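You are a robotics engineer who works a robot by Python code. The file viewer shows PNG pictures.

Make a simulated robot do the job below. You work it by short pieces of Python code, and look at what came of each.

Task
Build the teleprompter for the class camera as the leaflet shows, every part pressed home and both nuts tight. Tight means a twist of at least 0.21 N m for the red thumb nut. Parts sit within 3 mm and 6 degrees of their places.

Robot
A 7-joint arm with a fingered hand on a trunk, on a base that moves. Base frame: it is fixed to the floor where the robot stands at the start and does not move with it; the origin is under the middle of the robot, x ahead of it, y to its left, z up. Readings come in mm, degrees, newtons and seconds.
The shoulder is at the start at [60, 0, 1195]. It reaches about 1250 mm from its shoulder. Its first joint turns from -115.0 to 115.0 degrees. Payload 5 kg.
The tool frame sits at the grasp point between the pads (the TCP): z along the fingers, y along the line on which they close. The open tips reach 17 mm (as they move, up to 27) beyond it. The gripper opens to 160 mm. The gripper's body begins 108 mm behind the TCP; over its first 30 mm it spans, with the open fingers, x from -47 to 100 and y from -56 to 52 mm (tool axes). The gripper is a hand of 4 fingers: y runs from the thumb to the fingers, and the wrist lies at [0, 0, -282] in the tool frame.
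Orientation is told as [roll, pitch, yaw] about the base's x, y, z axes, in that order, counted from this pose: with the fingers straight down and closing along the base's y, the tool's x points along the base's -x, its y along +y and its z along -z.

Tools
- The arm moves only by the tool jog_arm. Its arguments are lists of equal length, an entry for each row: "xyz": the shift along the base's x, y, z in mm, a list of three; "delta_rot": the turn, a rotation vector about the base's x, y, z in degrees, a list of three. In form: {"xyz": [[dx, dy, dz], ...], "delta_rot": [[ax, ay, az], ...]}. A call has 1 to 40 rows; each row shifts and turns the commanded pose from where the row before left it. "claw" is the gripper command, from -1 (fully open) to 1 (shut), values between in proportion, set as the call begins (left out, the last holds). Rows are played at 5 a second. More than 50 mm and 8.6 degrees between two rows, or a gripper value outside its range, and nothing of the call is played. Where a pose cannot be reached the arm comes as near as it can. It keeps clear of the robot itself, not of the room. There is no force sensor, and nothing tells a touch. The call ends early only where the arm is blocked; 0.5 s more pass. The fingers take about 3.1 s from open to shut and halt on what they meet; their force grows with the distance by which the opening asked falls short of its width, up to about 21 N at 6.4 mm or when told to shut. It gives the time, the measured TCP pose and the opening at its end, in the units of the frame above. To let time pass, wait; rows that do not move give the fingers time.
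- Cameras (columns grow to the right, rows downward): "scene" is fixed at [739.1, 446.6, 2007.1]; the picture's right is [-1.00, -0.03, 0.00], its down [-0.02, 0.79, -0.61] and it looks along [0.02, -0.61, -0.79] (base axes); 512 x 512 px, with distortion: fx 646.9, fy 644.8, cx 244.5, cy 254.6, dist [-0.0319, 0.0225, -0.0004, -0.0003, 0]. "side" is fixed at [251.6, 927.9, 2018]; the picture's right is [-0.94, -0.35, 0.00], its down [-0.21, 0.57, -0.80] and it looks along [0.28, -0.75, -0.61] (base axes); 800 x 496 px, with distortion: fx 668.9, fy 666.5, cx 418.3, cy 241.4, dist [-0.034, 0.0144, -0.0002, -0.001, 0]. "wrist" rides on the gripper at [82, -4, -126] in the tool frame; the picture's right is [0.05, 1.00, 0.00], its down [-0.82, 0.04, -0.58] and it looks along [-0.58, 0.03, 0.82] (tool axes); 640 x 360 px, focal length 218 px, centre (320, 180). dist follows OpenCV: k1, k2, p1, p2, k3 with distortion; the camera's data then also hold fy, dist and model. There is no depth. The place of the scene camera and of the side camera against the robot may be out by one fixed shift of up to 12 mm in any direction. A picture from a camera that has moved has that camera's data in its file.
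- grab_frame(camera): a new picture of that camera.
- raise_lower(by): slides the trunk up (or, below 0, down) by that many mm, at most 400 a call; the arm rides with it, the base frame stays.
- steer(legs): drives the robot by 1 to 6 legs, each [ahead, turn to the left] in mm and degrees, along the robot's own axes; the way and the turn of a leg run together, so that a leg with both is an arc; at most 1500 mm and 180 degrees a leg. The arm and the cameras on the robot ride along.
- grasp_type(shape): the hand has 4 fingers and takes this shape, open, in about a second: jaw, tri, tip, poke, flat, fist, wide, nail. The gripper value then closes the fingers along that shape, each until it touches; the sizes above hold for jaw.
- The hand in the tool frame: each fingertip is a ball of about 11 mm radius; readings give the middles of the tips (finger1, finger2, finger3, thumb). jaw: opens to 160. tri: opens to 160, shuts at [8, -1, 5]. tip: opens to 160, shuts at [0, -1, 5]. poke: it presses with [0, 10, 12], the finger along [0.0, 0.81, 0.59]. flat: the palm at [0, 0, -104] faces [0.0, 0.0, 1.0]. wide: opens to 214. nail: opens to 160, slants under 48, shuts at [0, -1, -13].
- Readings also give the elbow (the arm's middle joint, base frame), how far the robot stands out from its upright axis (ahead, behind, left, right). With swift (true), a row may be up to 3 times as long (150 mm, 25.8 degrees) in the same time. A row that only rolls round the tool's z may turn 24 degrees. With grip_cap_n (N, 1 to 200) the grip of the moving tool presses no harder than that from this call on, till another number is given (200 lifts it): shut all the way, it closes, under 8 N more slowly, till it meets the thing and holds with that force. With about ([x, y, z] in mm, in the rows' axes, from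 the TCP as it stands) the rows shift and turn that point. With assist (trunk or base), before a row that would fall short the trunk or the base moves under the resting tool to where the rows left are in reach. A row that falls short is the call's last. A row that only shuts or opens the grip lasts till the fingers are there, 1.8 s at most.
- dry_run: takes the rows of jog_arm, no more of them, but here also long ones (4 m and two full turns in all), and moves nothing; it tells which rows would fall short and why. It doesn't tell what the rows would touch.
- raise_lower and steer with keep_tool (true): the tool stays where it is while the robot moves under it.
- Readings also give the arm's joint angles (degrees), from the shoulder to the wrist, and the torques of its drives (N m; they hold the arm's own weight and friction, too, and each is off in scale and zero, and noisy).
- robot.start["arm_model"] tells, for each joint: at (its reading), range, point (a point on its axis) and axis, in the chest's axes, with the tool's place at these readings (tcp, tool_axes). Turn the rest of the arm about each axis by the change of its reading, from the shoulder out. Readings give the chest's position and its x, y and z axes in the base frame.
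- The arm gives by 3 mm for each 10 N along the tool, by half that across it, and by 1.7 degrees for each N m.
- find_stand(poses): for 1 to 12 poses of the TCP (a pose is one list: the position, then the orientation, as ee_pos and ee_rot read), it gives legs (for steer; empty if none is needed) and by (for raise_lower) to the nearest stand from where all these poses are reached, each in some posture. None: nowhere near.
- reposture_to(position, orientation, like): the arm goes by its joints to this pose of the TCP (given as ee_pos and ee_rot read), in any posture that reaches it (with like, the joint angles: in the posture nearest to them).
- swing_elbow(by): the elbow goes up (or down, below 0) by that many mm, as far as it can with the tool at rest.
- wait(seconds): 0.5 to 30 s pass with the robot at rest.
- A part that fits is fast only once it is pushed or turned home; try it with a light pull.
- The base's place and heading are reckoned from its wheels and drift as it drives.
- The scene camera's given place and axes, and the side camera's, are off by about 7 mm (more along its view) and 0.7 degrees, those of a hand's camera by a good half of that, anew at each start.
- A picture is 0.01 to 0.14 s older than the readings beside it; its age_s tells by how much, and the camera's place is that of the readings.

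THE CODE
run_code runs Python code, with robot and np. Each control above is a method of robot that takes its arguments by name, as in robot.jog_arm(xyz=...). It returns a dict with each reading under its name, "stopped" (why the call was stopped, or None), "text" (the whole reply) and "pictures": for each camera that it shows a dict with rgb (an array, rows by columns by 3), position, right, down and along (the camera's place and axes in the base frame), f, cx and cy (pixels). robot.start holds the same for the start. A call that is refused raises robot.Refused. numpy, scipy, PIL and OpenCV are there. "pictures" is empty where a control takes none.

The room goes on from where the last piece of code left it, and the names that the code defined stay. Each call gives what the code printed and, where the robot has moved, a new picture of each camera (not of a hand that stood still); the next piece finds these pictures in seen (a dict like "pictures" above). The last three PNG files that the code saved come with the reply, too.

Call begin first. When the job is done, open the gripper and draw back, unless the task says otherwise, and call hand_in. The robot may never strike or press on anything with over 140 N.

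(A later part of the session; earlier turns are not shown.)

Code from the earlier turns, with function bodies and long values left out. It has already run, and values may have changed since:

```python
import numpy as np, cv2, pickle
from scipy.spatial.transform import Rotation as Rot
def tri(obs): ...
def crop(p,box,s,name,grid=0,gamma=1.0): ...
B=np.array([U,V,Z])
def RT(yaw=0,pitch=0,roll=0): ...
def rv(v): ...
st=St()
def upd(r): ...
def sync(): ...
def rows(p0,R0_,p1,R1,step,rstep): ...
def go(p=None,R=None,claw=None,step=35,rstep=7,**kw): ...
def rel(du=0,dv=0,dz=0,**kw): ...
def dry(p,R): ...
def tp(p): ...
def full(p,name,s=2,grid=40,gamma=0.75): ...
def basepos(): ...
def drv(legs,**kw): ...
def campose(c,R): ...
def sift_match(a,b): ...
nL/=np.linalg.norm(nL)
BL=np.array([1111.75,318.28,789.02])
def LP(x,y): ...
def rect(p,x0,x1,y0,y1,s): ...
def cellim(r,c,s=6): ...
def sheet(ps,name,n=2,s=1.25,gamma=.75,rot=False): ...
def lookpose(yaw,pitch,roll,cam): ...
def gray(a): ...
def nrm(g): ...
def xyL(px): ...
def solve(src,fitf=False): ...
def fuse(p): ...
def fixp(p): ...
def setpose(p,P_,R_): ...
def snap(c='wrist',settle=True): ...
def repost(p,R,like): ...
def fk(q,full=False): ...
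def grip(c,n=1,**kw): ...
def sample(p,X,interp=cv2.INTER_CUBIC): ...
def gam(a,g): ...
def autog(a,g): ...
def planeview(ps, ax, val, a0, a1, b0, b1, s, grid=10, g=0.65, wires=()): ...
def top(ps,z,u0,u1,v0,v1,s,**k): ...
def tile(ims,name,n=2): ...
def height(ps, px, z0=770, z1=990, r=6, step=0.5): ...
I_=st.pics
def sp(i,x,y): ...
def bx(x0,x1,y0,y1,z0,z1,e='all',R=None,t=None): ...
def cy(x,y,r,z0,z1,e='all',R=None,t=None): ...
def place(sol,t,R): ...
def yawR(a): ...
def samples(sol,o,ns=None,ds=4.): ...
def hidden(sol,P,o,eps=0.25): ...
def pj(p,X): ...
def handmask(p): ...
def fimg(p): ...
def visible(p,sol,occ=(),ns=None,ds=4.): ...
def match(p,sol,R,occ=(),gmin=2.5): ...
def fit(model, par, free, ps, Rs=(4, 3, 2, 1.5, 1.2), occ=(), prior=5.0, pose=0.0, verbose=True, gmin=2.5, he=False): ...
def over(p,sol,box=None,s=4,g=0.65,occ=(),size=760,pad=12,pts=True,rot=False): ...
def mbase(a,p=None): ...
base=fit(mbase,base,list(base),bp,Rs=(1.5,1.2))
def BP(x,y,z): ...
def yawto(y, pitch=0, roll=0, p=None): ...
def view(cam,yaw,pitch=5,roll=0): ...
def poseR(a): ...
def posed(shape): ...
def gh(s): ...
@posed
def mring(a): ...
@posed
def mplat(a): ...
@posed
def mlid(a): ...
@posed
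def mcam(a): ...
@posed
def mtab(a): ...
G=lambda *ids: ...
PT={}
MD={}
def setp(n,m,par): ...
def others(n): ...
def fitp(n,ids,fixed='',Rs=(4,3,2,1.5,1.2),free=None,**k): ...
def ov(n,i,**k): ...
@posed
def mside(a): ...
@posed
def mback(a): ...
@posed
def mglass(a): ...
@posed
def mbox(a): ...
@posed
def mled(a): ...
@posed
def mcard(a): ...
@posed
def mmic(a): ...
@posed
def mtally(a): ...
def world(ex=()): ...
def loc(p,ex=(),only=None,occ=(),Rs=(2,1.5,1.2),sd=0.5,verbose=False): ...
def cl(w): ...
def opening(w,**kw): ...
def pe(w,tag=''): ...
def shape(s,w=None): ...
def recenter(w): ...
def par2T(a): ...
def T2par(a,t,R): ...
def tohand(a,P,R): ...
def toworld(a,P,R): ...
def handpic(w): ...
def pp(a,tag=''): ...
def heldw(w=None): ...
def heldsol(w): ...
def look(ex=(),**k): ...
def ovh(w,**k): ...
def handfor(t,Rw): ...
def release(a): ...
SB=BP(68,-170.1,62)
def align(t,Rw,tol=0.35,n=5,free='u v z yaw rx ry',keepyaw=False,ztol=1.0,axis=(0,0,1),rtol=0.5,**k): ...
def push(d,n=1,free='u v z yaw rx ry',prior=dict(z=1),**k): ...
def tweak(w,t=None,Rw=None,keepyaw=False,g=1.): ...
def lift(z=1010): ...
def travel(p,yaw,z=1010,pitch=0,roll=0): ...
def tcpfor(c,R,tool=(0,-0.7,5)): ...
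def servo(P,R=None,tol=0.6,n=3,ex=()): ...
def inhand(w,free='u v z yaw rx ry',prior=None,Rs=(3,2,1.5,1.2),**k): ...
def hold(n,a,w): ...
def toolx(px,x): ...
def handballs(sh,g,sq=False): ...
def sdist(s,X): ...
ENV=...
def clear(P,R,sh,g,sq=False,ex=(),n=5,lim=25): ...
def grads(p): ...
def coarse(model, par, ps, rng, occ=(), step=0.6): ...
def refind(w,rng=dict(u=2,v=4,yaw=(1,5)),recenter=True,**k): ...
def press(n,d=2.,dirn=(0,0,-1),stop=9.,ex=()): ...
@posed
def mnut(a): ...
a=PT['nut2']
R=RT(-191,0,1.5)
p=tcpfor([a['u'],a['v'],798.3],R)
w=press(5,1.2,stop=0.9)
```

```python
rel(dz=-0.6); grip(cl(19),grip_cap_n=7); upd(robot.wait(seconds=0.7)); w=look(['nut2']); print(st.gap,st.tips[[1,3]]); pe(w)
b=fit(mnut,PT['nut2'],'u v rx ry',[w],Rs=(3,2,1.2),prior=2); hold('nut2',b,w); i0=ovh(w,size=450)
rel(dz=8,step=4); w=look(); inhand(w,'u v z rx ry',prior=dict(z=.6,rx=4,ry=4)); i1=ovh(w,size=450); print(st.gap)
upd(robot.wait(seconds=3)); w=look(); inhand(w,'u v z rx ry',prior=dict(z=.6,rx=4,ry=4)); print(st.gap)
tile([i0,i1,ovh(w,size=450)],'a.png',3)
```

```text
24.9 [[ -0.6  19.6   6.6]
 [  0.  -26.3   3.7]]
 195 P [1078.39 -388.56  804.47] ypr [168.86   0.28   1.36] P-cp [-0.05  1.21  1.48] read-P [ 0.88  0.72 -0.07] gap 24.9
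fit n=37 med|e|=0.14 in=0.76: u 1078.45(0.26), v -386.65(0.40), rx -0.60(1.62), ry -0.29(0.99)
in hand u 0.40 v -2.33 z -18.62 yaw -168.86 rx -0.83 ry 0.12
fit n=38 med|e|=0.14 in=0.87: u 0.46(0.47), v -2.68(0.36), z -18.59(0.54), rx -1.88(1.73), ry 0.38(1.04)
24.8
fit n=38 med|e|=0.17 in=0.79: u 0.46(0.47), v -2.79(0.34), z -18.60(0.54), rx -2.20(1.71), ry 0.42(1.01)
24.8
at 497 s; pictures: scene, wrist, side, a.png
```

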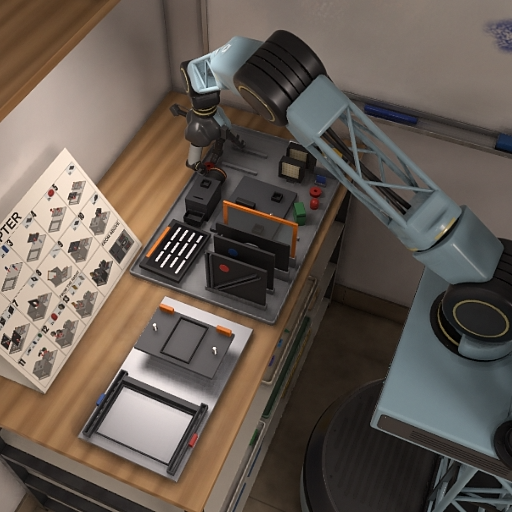

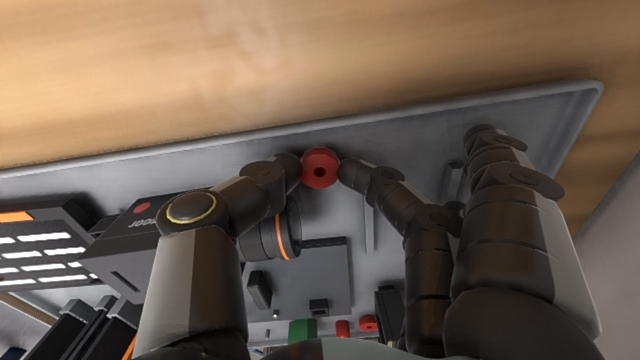

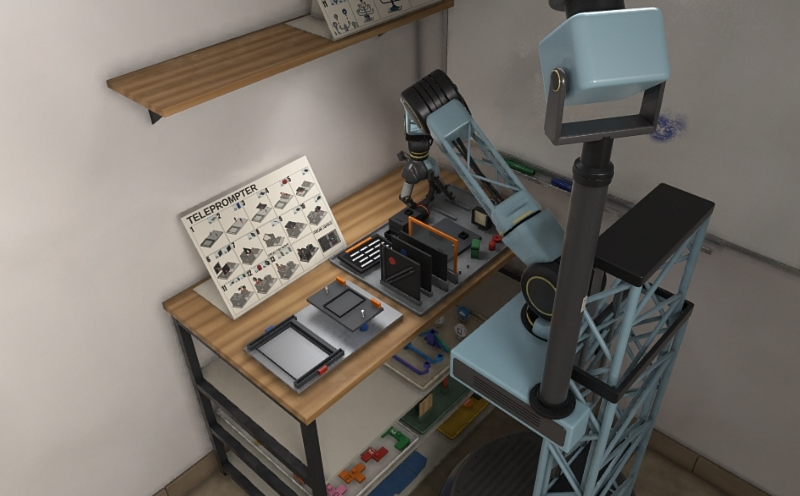

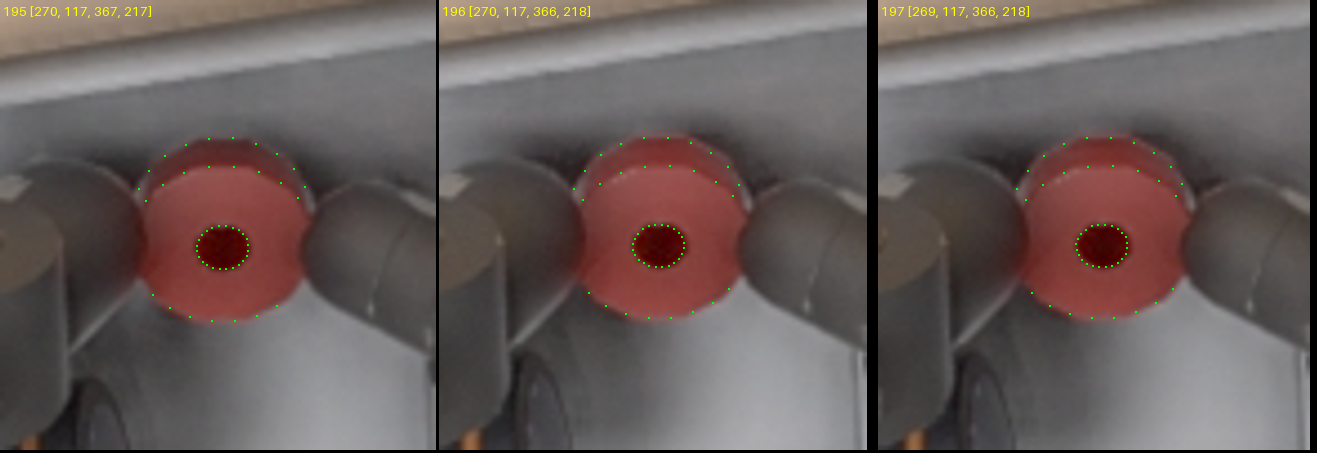

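```python
rel(dz=40,step=15); go([st.cp[0],st.cp[1],1000],step=25); yawto(0,p=[SB[0],SB[1],1000]); go([SB[0],SB[1]+2,SB[2]+18.6+15],RT(0,0,1.5),step=20)
NF='u v z rx ry'; w=look(); inhand(w,NF,prior=dict(z=.5)); pp(heldw(w))
w=align(SB+[0,0,3],poseR(dict(heldw(w),rx=0,ry=0)),free=NF,rtol=2.,tol=0.45,n=5)
w=push([0,0,-1.5],6,free=NF,prior=dict(z=.5))
tile([over(w,heldsol(w)+mbase(PT['base']),box=(270,100,370,220),size=500)],'a.png')
```

```text
fit n=11 med|e|=0.27 in=0.64: u 1.49(0.53), v -2.14(0.83), z -18.59(0.49), rx -0.94(1.98), ry 0.69(1.56)
 u 959.64 v 121.42 z 871.71 yaw -168.91 rx 0.42 ry 0.57
  align 198 e [ -2.08  -0.8  -12.1 ] rot [-0.42 -0.57  0.  ]
  align 199 e [0.75 0.77 0.42] rot [-0.22  0.43 -0.05]
  align 200 e [0.49 0.54 0.58] rot [-0.19  0.04 -0.04]
  align 201 e [ 1.22 -0.66 -0.31] rot [ 0.03  0.28 -0.  ]
  align 202 e [-0.02 -0.36 -0.1 ] rot [ 0.24  0.04 -0.04]
203 P-cp [-0.36 -0.36  0.21] part [ 956.28  120.23  858.57 -168.86   -0.19   -0.06] hand [  -0.55   -2.18  -18.66 -168.86   -0.9    -0.26] gap 18.8 tipz [6.7 3.4] tq [-33.48 -11.72]
204 P-cp [-0.17 -0.11  0.3 ] part [ 956.98  120.2   857.17 -168.85   -0.09    0.13] hand [  -0.04   -2.45  -18.64 -168.86   -0.79   -0.05] gap 18.8 tipz [6.7 3.4] tq [-33.42 -11.45]
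205 P-cp [0.09 0.11 0.32] part [ 957.6   120.45  855.71 -168.87   -0.12    0.29] hand [   0.33   -2.41  -18.62 -168.86   -0.81    0.08] gap 18.8 tipz [6.7 3.4] tq [-34.25 -11.5 ]
206 P-cp [ 0.23 -0.7   0.18] part [ 958.3   119.75  854.1  -168.89   -0.2     0.4 ] hand [   0.86   -2.31  -18.61 -168.86   -0.91    0.28] gap 18.8 tipz [6.7 3.4] tq [-34.39 -10.91]
207 P-cp [ 0.98 -0.31 -0.65] part [ 959.89  120.5   851.79 -168.8    -0.15    0.53] hand [   1.71   -1.99  -18.58 -168.86   -0.94    0.34] gap 18.8 tipz [6.7 3.4] tq [-34.24 -11.25]
208 P-cp [ 0.73 -0.45  0.26] part [ 960.18  119.92  851.2  -168.86   -0.09    0.76] hand [   2.26   -2.39  -18.56 -168.86   -0.8     0.55] gap 18.8 tipz [6.7 3.4] tq [-34.39 -10.93]
at 518 s; pictures: scene, wrist, side, a.png
```

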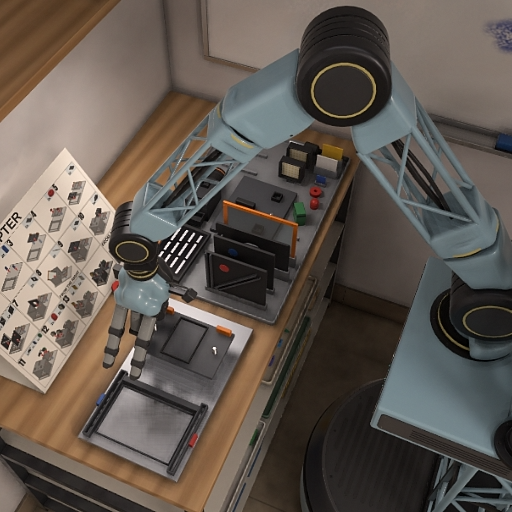

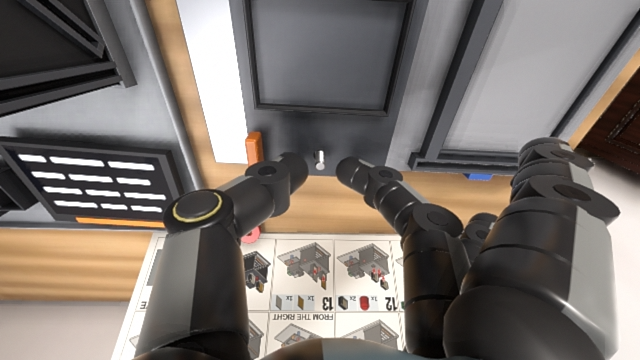

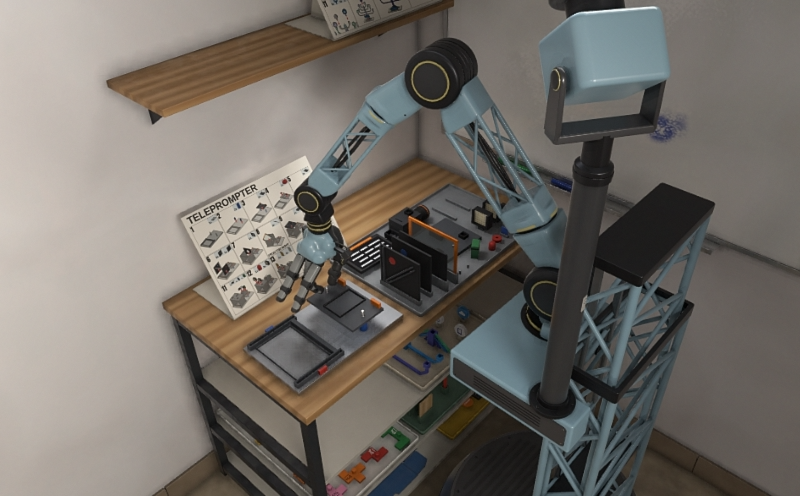

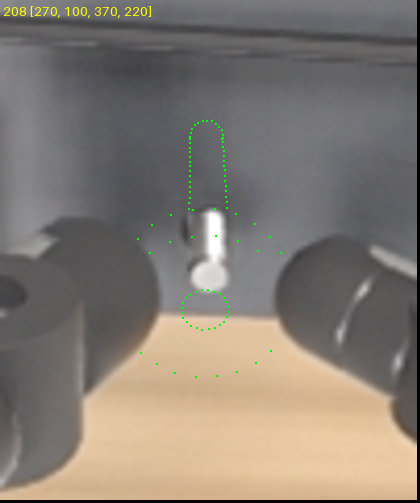

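```python
st.held=None; nutpar=dict(b)
for l in st.log[-36:-22]: print(l['time'],B@np.array(l['ee_pos']),l['finger_gap'])
rel(dz=70); shape('wide'); vs=[view((960,40,1040),0,-5),view((1010,100,1030),0,5)]
for w in vs: loc(w)
s=snap('side'); s2=snap('scene')
tile([full(vs[0],None,1.2),full(vs[1],None,1.2),crop(s,(240,220,400,330),4.5,None),crop(s2,(70,220,230,330),4.5,None)],'a.png')
```

```text
488.0 [1079.05 -388.36  804.5 ] 39.8
488.5 [1078.96 -388.4   804.4 ] 39.8
489.1 [1078.96 -388.4   804.2 ] 39.8
490.6 [1079.37 -387.8   804.4 ] 24.9
491.3 [1079.28 -387.84  804.4 ] 24.9
491.8 [1079.28 -387.84  804.4 ] 24.9
492.5 [1078.94 -388.08  810.6 ] 24.8
493.0 [1078.85 -388.12  810.2 ] 24.8
496.0 [1078.85 -388.12  810.1 ] 24.8
496.5 [1078.85 -388.12  810.1 ] 24.8
497.5 [1078.85 -387.04  851.9 ] 24.8
499.2 [1078.17 -389.9  1000.5 ] 24.8
502.4 [1017.54 -134.41 1002.3 ] 24.6
505.7 [957.26 120.25 999.  ] 18.2
209  p [1054.51   48.78  922.9 ] ypr [ 0.2 -5.  -0.2] err [ 0.29  2.75 -0.45] gap 213.0 q [ -4.4  32.5   6.2 102.   -6.4  41.  -76.7] tq [ -1.39 -36.6    0.46 -13.31  -0.53   0.37  -0.19]
210  p [1081.96  107.11  898.2 ] ypr [ 0.3  4.9 -0. ] err [-0.58  1.08 -0.56] gap 213.0 q [ -7.6  42.1   7.7  87.8  -5.   55.3 -74.3] tq [ -1.48 -41.34   1.47 -13.34  -0.33   0.81  -0.25]
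at 524 s; pictures: scene, wrist, side, a.png
```

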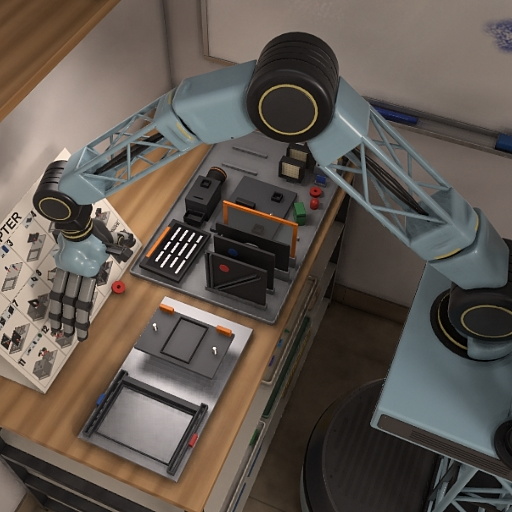

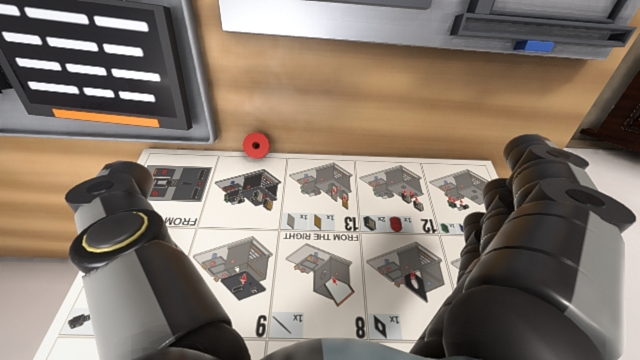

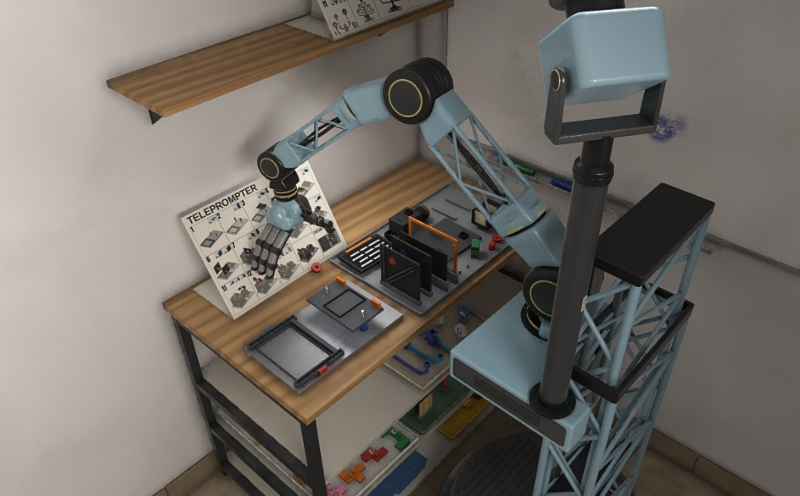

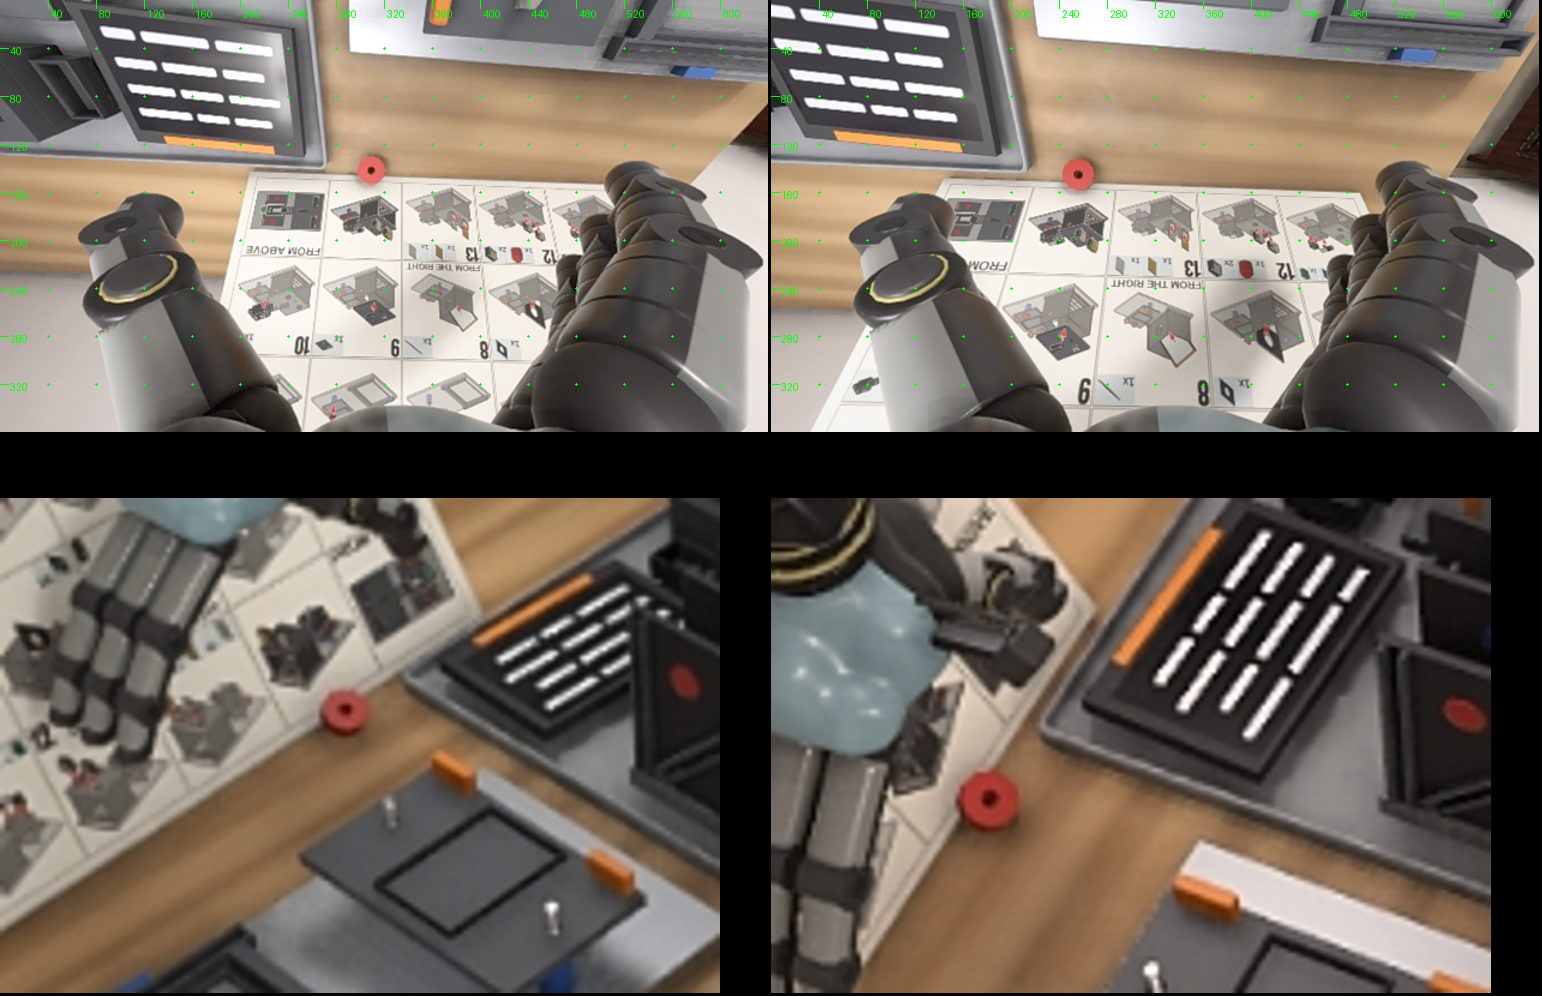

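```python
X,r_=tri([(vs[0],(309,141.5)),(vs[1],(255.7,145))]); print(X,r_)
setp('nut2',mnut,dict(nutpar,u=X[0],v=X[1],z=X[2]-12.9,rx=0,ry=0,yaw=0))
vs.append(view((1060,150,1030),-90,0)); loc(vs[-1],['nut2'])
PT['nut2']=fit(mnut,PT['nut2'],'u v z rx ry',vs,Rs=(3,2,1.2),prior=10)
tile([ov('nut2',w) for w in vs],'a.png',3)
a=PT['nut2']
for y in(0,8,15,25):
    R=RT(y,0,1.5); clear(tcpfor([a['u'],a['v'],a['z']+13.5],R),R,'tip',38,ex=['nut2']); clear(tcpfor([a['u'],a['v'],a['z']+13.5],R),R,'tip',27,True,ex=['nut2'])
```

```text
[1103.37   33.52  793.99] [0.17 0.17]
213  p [1067.02   67.21  905.1 ] ypr [-89.7   0.    0. ] err [ 0.99  0.91 -0.49] gap 213.0 q [-20.6  37.8 -14.6  95.9  12.1  47.8   0. ] tq [ -1.61 -37.95  -3.19 -13.11  -0.52   0.53  -0.24]
fit n=120 med|e|=0.28 in=0.64: u 1107.22(0.58), v 33.08(0.46), z 783.12(0.70), rx -1.91(2.27), ry -18.34(2.53)
clear: leaflet/f3-0 -12.2, table/thumb-tip 0.5, rim/thumb-0 1.5, tray/thumb-tip 7.6, tab/thumb-1 20.4
clear: leaflet/f3-0 -13.1, table/thumb-tip 0.6, rim/thumb-0 6.1, tray/thumb-tip 12.5, tab/thumb-1 23.1
clear: leaflet/thumb-tip -0.7, table/thumb-tip 0.5, rim/thumb-0 2.6, tray/thumb-tip 8.4, tab/thumb-1 24.6
clear: leaflet/f3-tip -6.3, table/thumb-tip 0.6, rim/thumb-0 6.8, tray/thumb-tip 13.0
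clear: leaflet/thumb-tip -3.9, table/thumb-tip 0.5, rim/thumb-0 4.9, tray/thumb-tip 10.1
clear: leaflet/thumb-tip -2.8, table/thumb-tip 0.6, rim/thumb-0 8.5, tray/thumb-tip 14.2
clear: leaflet/thumb-tip -8.4, table/thumb-tip 0.5, rim/thumb-0 9.4, tray/thumb-tip 13.9
clear: leaflet/thumb-tip -6.5, table/thumb-tip 0.6, rim/thumb-0 12.0, tray/thumb-tip 16.9
at 527 s; pictures: scene, wrist, side, a.png
```

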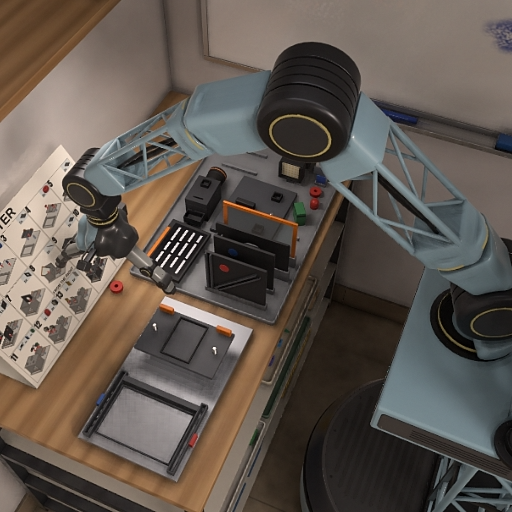

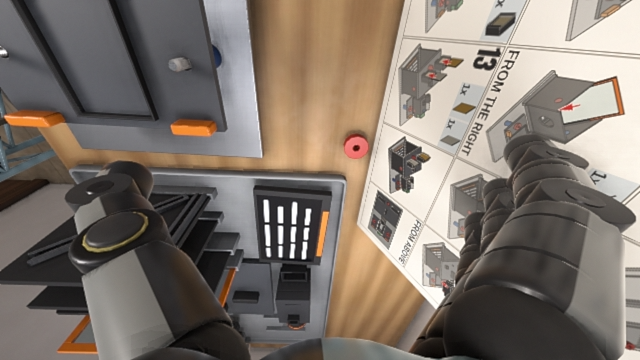

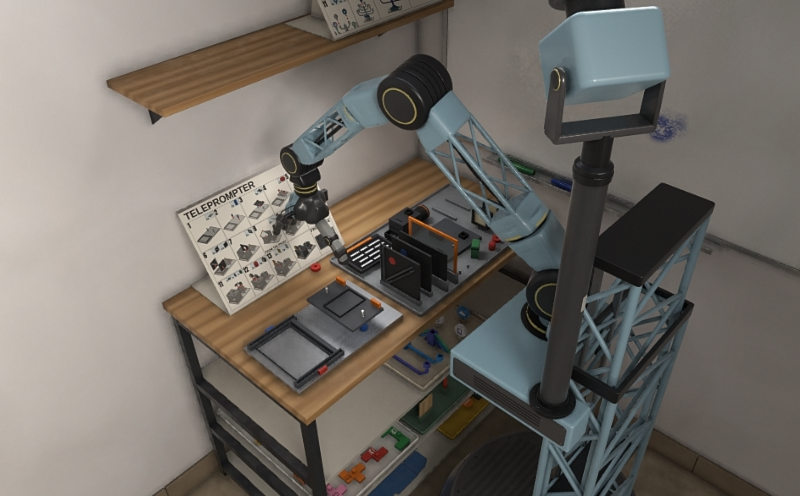

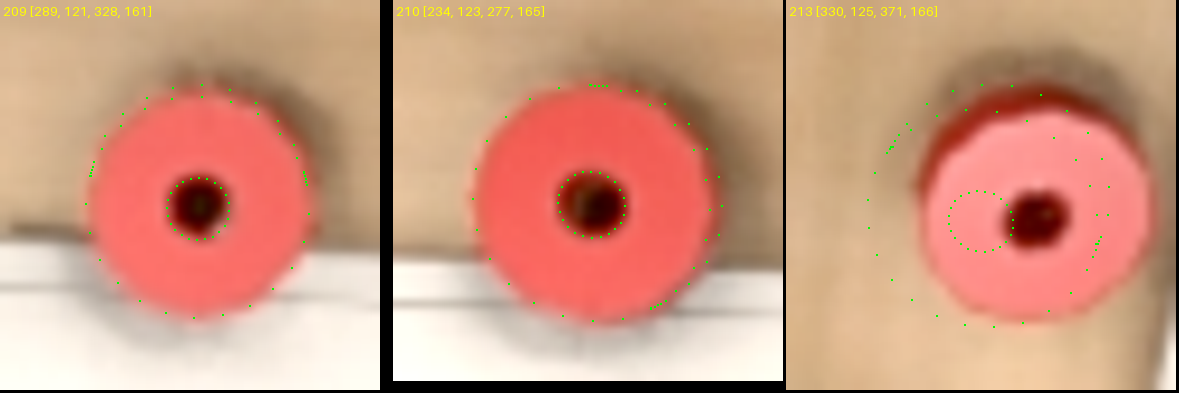

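```python
rel(-70,0,10,step=12); 
lib13=r'''
def gaps(P,R,sh,g,ex=()):
    hb=handballs(sh,g,bool(st.held) and sh!='jaw'); X=np.array([b[1] for b in hb])@R.T+np.array(P,float); r=np.array([b[2] for b in hb]); res=[]
    for k,sol in list(ENV.items())+[(k,MD[k](PT[k])) for k in PT]:
        if k in ex: continue
        d=np.min([sdist(s,X) for s in sol if not s.get('ghost')],0)-r; j=d.argmin(); res.append((d[j],k,hb[j][0]))
    return min(res)
if '_go' not in globals(): _go=go
st.allow=set()
def go(p=None,R=None,claw=None,**kw):
    p=st.cp.copy() if p is None else np.array(p,float); R=st.cR if R is None else R
    w=Rot.from_matrix(R@st.cR.T).as_rotvec(degrees=True); L=np.linalg.norm(p-st.cp)+np.linalg.norm(w)*2.3
    if L>6:
        sh=st.r['shape']; g0=gaps(st.cp,st.cR,sh,st.gap,st.allow)
        for s in np.linspace(0,1,int(L/20)+2)[1:]:
            g=gaps(st.cp+(p-st.cp)*s,rv(w*s)@st.cR,sh,st.gap,st.allow)
            if g[0]<min(0.5,g0[0]-0.5): raise RuntimeError('path would touch: %s at %s'%(g,st.cp+(p-st.cp)*s))
    return _go(p,R,claw,**kw)
def chk():
    assert st.gap>st.g0-2.5,'gap fell: %s -> %s'%(st.g0,st.gap)
'''
open('lib13.py','w').write(lib13); exec(lib13)
vs=[view((960,100,1060),0,-10),view((960,-20,1060),0,-10)]
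for w in vs: loc(w,['nut2'])
A,Bb=sift_match(vs[0],vs[1]); k=np.linalg.norm(A-Bb,axis=1)>10;A,Bb=A[k],Bb[k]
H,inl=cv2.findHomography(A,Bb,cv2.RANSAC,0.7); inl=inl.ravel()>0
X=np.array([tri([(vs[0],a),(vs[1],b)])[0] for a,b in zip(A[inl],Bb[inl])]); c=X.mean(0); n=np.linalg.svd(X-c)[2][2]; n*=-np.sign(n[0]); print(len(X),c,n*100,nL*100,nL@(c-BL))
tile([full(vs[0],None,1.2),full(vs[1],None,1.2)],'a.png')
```

```text
214  p [1065.42  106.68  952.3 ] ypr [ -0.1 -10.1  -0.1] err [1.39 0.65 0.29] gap 213.0 q [-10.4  30.2   5.3 101.9  -8.4  38.4 -69.6] tq [ -1.75 -35.6    0.48 -13.77  -0.47   0.14  -0.19]
215  p [1064.31  -12.84  952.5 ] ypr [  0.  -10.1  -0.2] err [0.28 1.13 0.49] gap 213.0 q [  0.2  28.6   5.5 104.8  -5.7  36.7 -81.9] tq [ -1.64 -33.79   0.82 -13.3   -0.48   0.19  -0.26]
284 [1192.66   57.16  888.37] [-86.57  -0.23  50.06] [-86.62  -2.4   49.91] -14.228893598400811
at 534 s; pictures: scene, wrist, side, a.png
```

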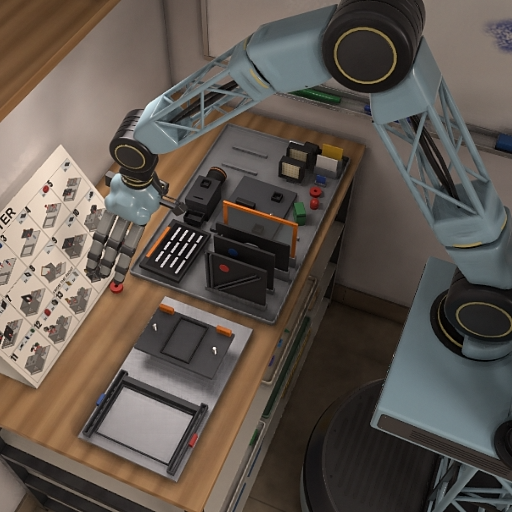

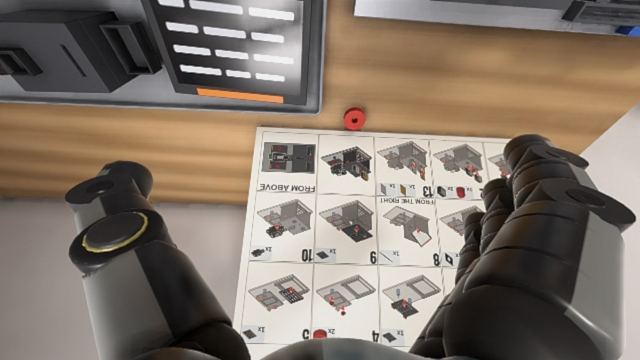

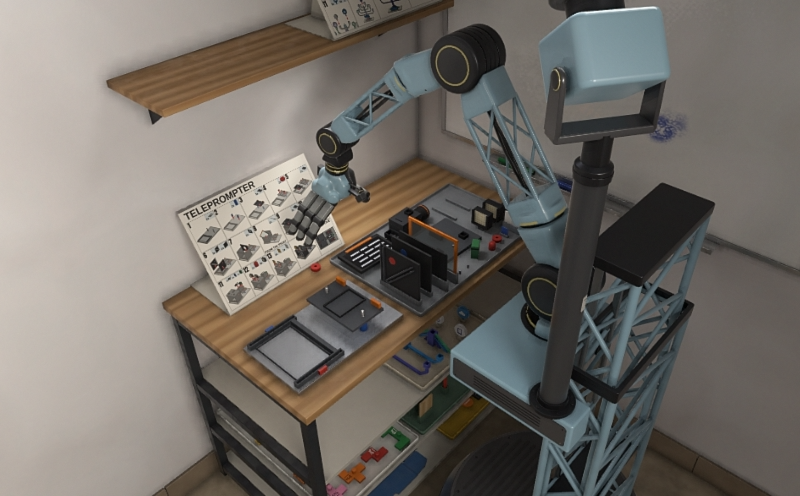

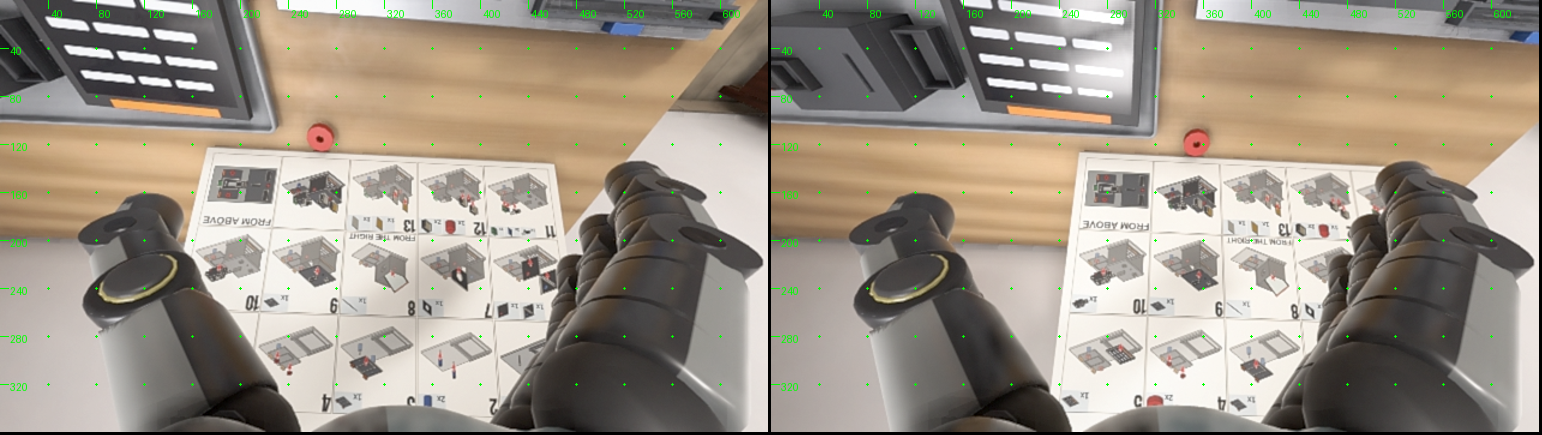

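```python
nL2=n; ex2=np.cross([0,0,1.],nL2); ex2/=np.linalg.norm(ex2); ey2=np.cross(nL2,ex2); BL2=BL+np.array([22.,0,0]); BL2-=nL2*((BL2-c)@nL2)*1.0; print(ex2,ey2,BL2)
ENV['leaflet']=[bx(-5,425,-5,305,-3,0,R=np.array([ex2,ey2,nL2]).T,t=BL2)]
X,r_=tri([(vs[0],(267,115)),(vs[1],(354.5,120)),(I_[213],(356.5,148))]); print(X,r_)
PT['nut2'].update(u=X[0],v=X[1],z=X[2]-12.9,rx=0,ry=0)
PT['nut2']=fit(mnut,PT['nut2'],'u v z',vs+[I_[213]],Rs=(3,2,1.2),prior=10); a=PT['nut2']
ENV['table']=[bx(715,1330,-640,410,700,a['z'])]
for y in(0,8,15,25):
    R=RT(y,0,1.5); clear(tcpfor([a['u'],a['v'],a['z']+13.5],R),R,'tip',38,ex=['nut2']); clear(tcpfor([a['u'],a['v'],a['z']+13.5],R),R,'tip',27,True,ex=['nut2'])
tile([ov('nut2',w) for w in vs+[I_[213]]],'a.png',3)
```

```text
[ 0. -1.  0.] [0.5  0.   0.87] [1134.33  318.28  788.69]
[1110.79   32.93  791.64] [1.05 0.22 1.21]
fit n=158 med|e|=0.19 in=0.82: u 1110.38(0.18), v 32.54(0.13), z 779.77(0.36)
clear: leaflet/f3-tip -2.4, rim/thumb-0 -0.1, table/thumb-tip 1.4, tray/thumb-tip 5.9, tab/thumb-1 20.5
clear: leaflet/f3-tip -8.1, table/thumb-tip 1.5, rim/thumb-0 4.2, tray/thumb-0 10.5, tab/thumb-1 23.1
clear: table/thumb-tip 1.4, rim/thumb-0 2.0, tray/thumb-tip 7.4, leaflet/thumb-tip 7.8
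clear: table/thumb-tip 1.5, leaflet/f3-tip 5.3, rim/thumb-0 5.8, tray/thumb-0 11.6
clear: table/thumb-tip 1.4, leaflet/thumb-tip 4.5, rim/thumb-0 4.9, tray/thumb-tip 9.8
clear: table/thumb-tip 1.5, leaflet/thumb-tip 5.8, rim/thumb-0 7.9, tray/thumb-0 13.3
clear: leaflet/thumb-tip 0.1, table/thumb-tip 1.4, rim/thumb-0 10.1, tray/thumb-tip 14.1
clear: table/thumb-tip 1.5, leaflet/thumb-tip 2.1, rim/thumb-0 12.1, tray/thumb-0 16.8
at 534 s; pictures: a.png
```

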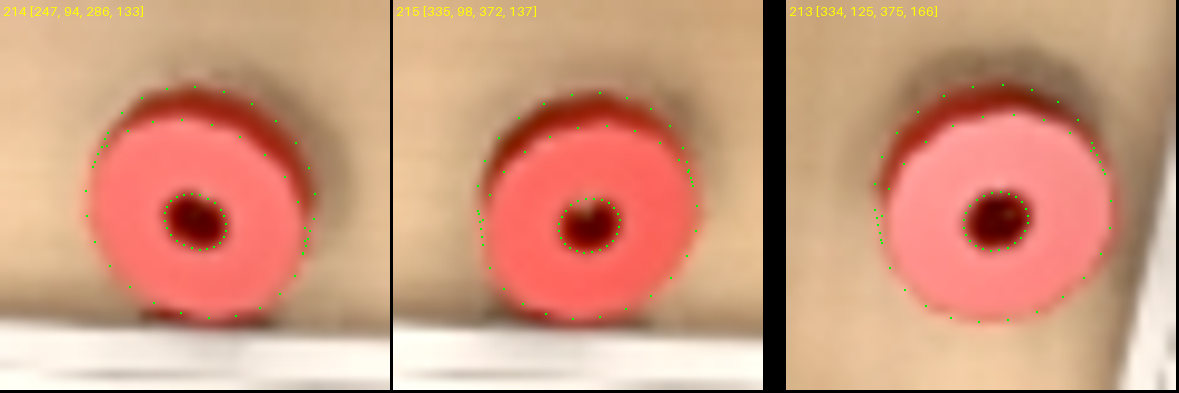

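```python
def medge(a,p=None): return place([bx(-107.07,107.07,-276.8,81.1,a['zt']-794.54,0,'b')],[base['u'],base['v'],794.54],yawR(base['yaw']))
print(fit(medge,dict(zt=782),'zt',G(70,174,176,73,209,210,214,215,213,89,90,95),Rs=(3,2,1.2)))
def mte(a,p=None): return [bx(a['u0'],a['u1'],a['v0'],a['v1'],a['z']-30,a['z'],'t')]
print(fit(mte,dict(u0=724,u1=1315,v0=-635,v1=407,z=783),'u0 u1 v0 v1 z',G(22,23,24,25,26,27,28,66,69,70,71,74,81,82,83,86,87,88,89),Rs=(6,4,3,2,1.2),occ=world(),prior=10))
s=snap('scene'); 
tile([crop(s,(190,150,240,190),10,None),crop(I_[212],(190,150,240,190),10,None),over(I_[215],medge(dict(zt=782)),size=500,box=(330,0,450,40),g='auto'),over(I_[70],medge(dict(zt=782)),size=500,box=(90,90,190,140),g='auto'),over(I_[197],[cy(0,0,1,0,1)],box=(280,110,360,200),size=400,g='auto')],'a.png',3)
```

```text
fit n=245 med|e|=0.24 in=0.69: zt 790.82(0.21)
{'zt': 790.8222867999034}
fit n=347 med|e|=0.41 in=0.49: u0 724.28(0.15), u1 1316.15(0.58), v0 -642.21(1.27), v1 406.28(0.21), z 777.98(0.33)
{'u0': 724.2790496705396, 'u1': 1316.1505993570497, 'v0': -642.2134820472862, 'v1': 406.2811419804413, 'z': 777.983648336152}
at 534 s; pictures: a.png
```

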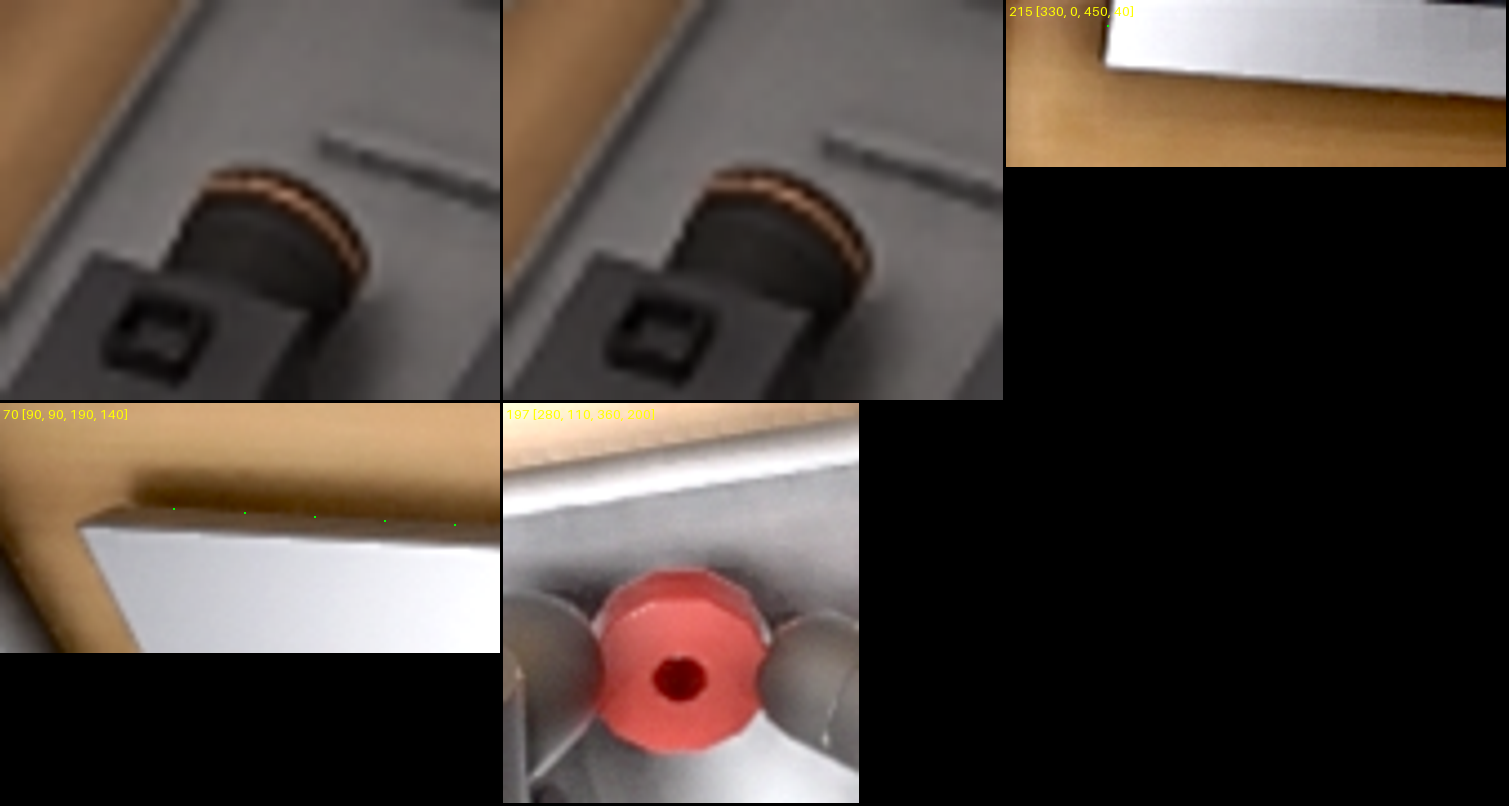

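```python
rel(-40,40,20); shape('tip',38)
R=RT(10,0,1.5); p=tcpfor([a['u'],a['v'],a['z']+13.5],R); print(p); st.allow={'table','nut2'}
go(p+[0,0,50],R); w=servo(p+[0,0,40],R,n=2); go(st.cp+(p+[0,0,5]-w['P']),step=10); w=servo(p+[0,0,4],None,n=3,tol=.8)
w=press(6,1.2,stop=0.6)
```

```text
[1110.29   33.1   798.28]
  servo 217 [-1.16  0.27 -9.11] [-0.08 -0.13 -0.08]
  servo 218 [ 1.56 -0.64 -1.18] [-0.14 -0.13 -0.03]
  servo 219 [ 0.35 -0.05 -1.65] [0. 0. 0.]
  servo 220 [-0.9   0.83  0.69] [0. 0. 0.]
  servo 221 [ 0.6   0.12 -0.83] [0. 0. 0.]
222 P [1110.07   32.99  801.43] give -0.5 tips [ 0.  28.6  5.9] [ -0.1 -31.3   4. ] tq [-42.6  -12.12]
223 P [1110.9    33.36  800.47] give -0.2 tips [ 0.  28.6  5.9] [ -0.1 -31.3   4. ] tq [-42.78 -12.25]
224 P [1111.17   33.45  798.66] give -0.9 tips [ 0.  28.6  5.9] [ -0.1 -31.3   4. ] tq [-42.55 -12.59]
225 P [1111.04   33.01  799.67] give 1.4 tips [ 0.  28.6  5.9] [ -0.1 -31.3   4. ] tq [-40.66 -10.92]
at 550 s; pictures: scene, wrist, side
```

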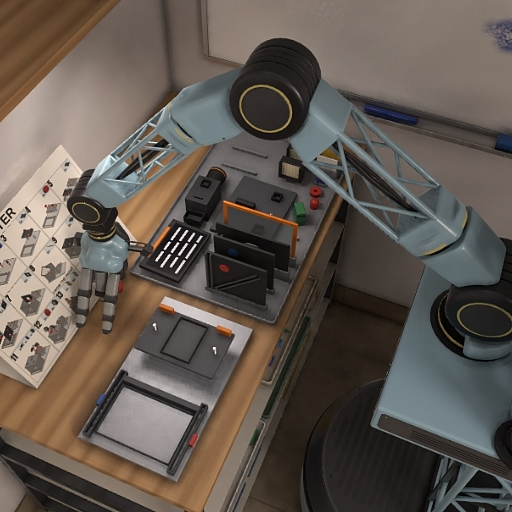

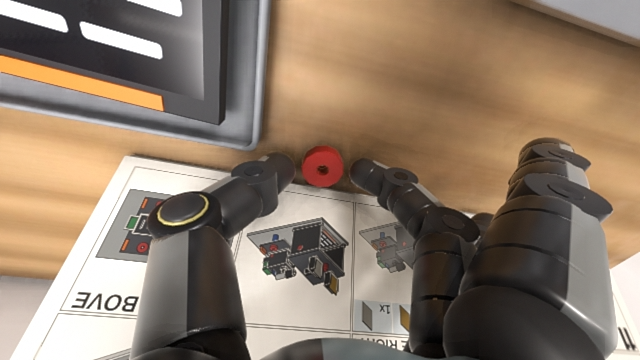

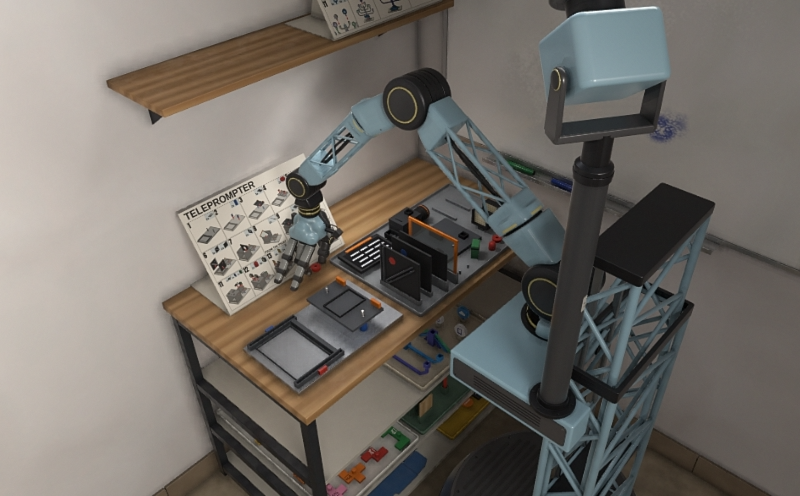

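```python
grip(cl(22),grip_cap_n=5); print(st.gap,st.tips[[1,3]]); z0=st.cp[2]
rel(dz=5,step=5); go([1066,120,st.cp[2]],RT(0,0,1.5),step=20); print(st.gap); go([1066,120,z0+1.5],step=3); opening(45); rel(dz=50,step=12)
PT['nut2'].update(u=1066,v=118); w=look(['nut2']); shape('nail',40); w2=look(['nut2']); print(st.tips[[1,3]])
PT['nut2']=coarse(mnut,PT['nut2'],[w2],dict(u=6,v=6)); PT['nut2']=fit(mnut,PT['nut2'],'u v',[w2],Rs=(2,1.2))
tile([ov('nut2',w2,size=500,pad=20),crop(w2,(220,120,420,240),5,None,0,0.6)],'a.png')
```

```text
26.9 [[  0.6  22.9   6. ]
 [ -0.1 -26.    3.7]]
26.8
[[  0.   31.1 -12.1]
 [ -0.5 -33.5 -13.7]]
fit n=52 med|e|=0.16 in=0.92: u 1065.57(0.13), v 120.10(0.14)
at 562 s; pictures: scene, wrist, side
```

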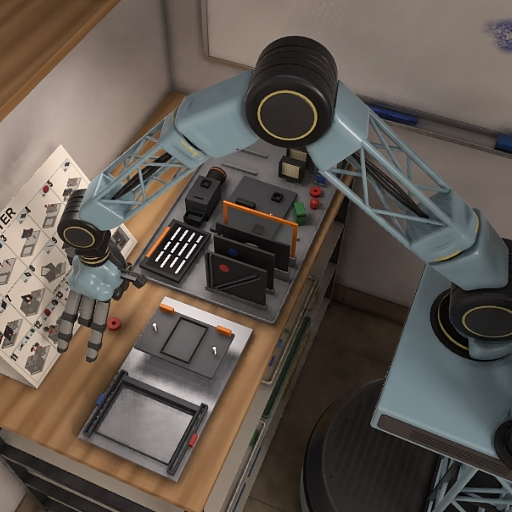

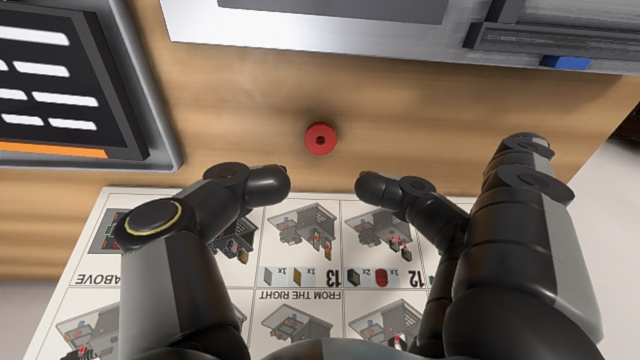

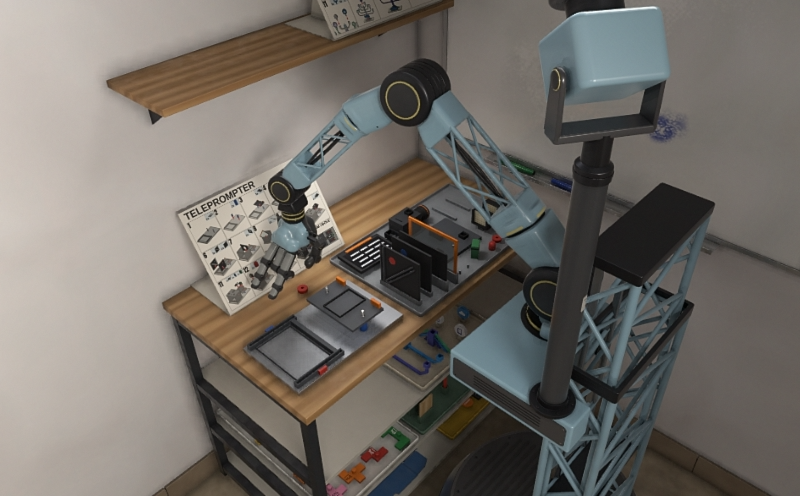

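```python
_hb=handballs
def handballs(sh,g,sq=False):
    if sh!='nail' or g>48: return _hb(sh,g,sq)
    out=[b for b in _hb('tip',g,sq) if not b[0].startswith(('thumb','f2'))]
    for name,pts,rs in(('thumb',[(0,-g/2-13,-13.7),(0,-g/2-33,-24),(0,-g/2-55,-60),(0,-40,-115)],[12.3,14,17,18]),('f2',[(0,g/2+11,-12),(0,g/2+34,-22),(0,g/2+55,-56),(0,38,-112)],[11,12,13,14])):
        for k in range(3):
            for s in np.linspace(0,1,6)[:-1]: out.append((name+'-%d'%k,np.array(pts[k])*(1-s)+np.array(pts[k+1])*s,rs[k]*(1-s)+rs[k+1]*s))
    return out
a=PT['nut2']; R=RT(0,0,0); p=np.array([a['u'],a['v']+0.7,780+10])
clear(p-[0,0,9],R,'nail',40)
go(st.cp+(p+[0,0,8]-w2['P']),R@w2['R'].T@st.cR,step=12); w=servo(p,None,n=3,tol=.8)
w=press(9,1.5,stop=1.0)
tile([crop(w,(220,120,420,240),4,None,0,0.6)],'a.png')
```

```text
clear: table/f2-0 2.2, nut2/thumb-0 5.5
  servo 228 [-0.4   1.49 -7.92] [0. 0. 0.]
  servo 229 [ 0.37 -1.06  0.94] [0. 0. 0.]
  servo 230 [-0.36  0.01 -0.24] [0. 0. 0.]
231 P [1065.92  120.8   789.04] give 0.3 tips [  0.   31.1 -12.1] [ -0.5 -33.5 -13.7] tq [-41.49 -11.62]
232 P [1066.67  120.28  787.94] give 0.7 tips [  0.   31.1 -12.1] [ -0.5 -33.5 -13.7] tq [-41.07 -11.47]
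233 P [1066.15  120.69  785.82] give 0.1 tips [  0.   31.1 -12.1] [ -0.5 -33.5 -13.7] tq [-41.78 -11.19]
234 P [1066.28  120.4   784.38] give 0.1 tips [  0.   31.1 -12.1] [ -0.5 -33.5 -13.7] tq [-41.33 -11.19]
235 P [1065.58  120.13  782.88] give 0.1 tips [  0.   31.1 -12.1] [ -0.5 -33.5 -13.7] tq [-41.39 -11.25]
236 P [1065.68  120.24  781.24] give -0.0 tips [  0.   31.1 -12.1] [ -0.5 -33.5 -13.7] tq [-41.61 -11.26]
237 P [1065.93  120.59  780.16] give 0.4 tips [  0.   31.1 -12.1] [ -0.5 -33.5 -13.7] tq [-41.59 -11.54]
238 P [1065.67  119.41  778.94] give 0.7 tips [  0.   31.1 -12.1] [ -0.5 -33.5 -13.7] tq [-41.35 -11.71]
239 P [1065.57  119.72  777.92] give 1.2 tips [  0.   30.2 -12.5] [  0.2 -33.1 -15.1] tq [-40.24 -10.85]
at 575 s; pictures: scene, wrist, side, a.png
```

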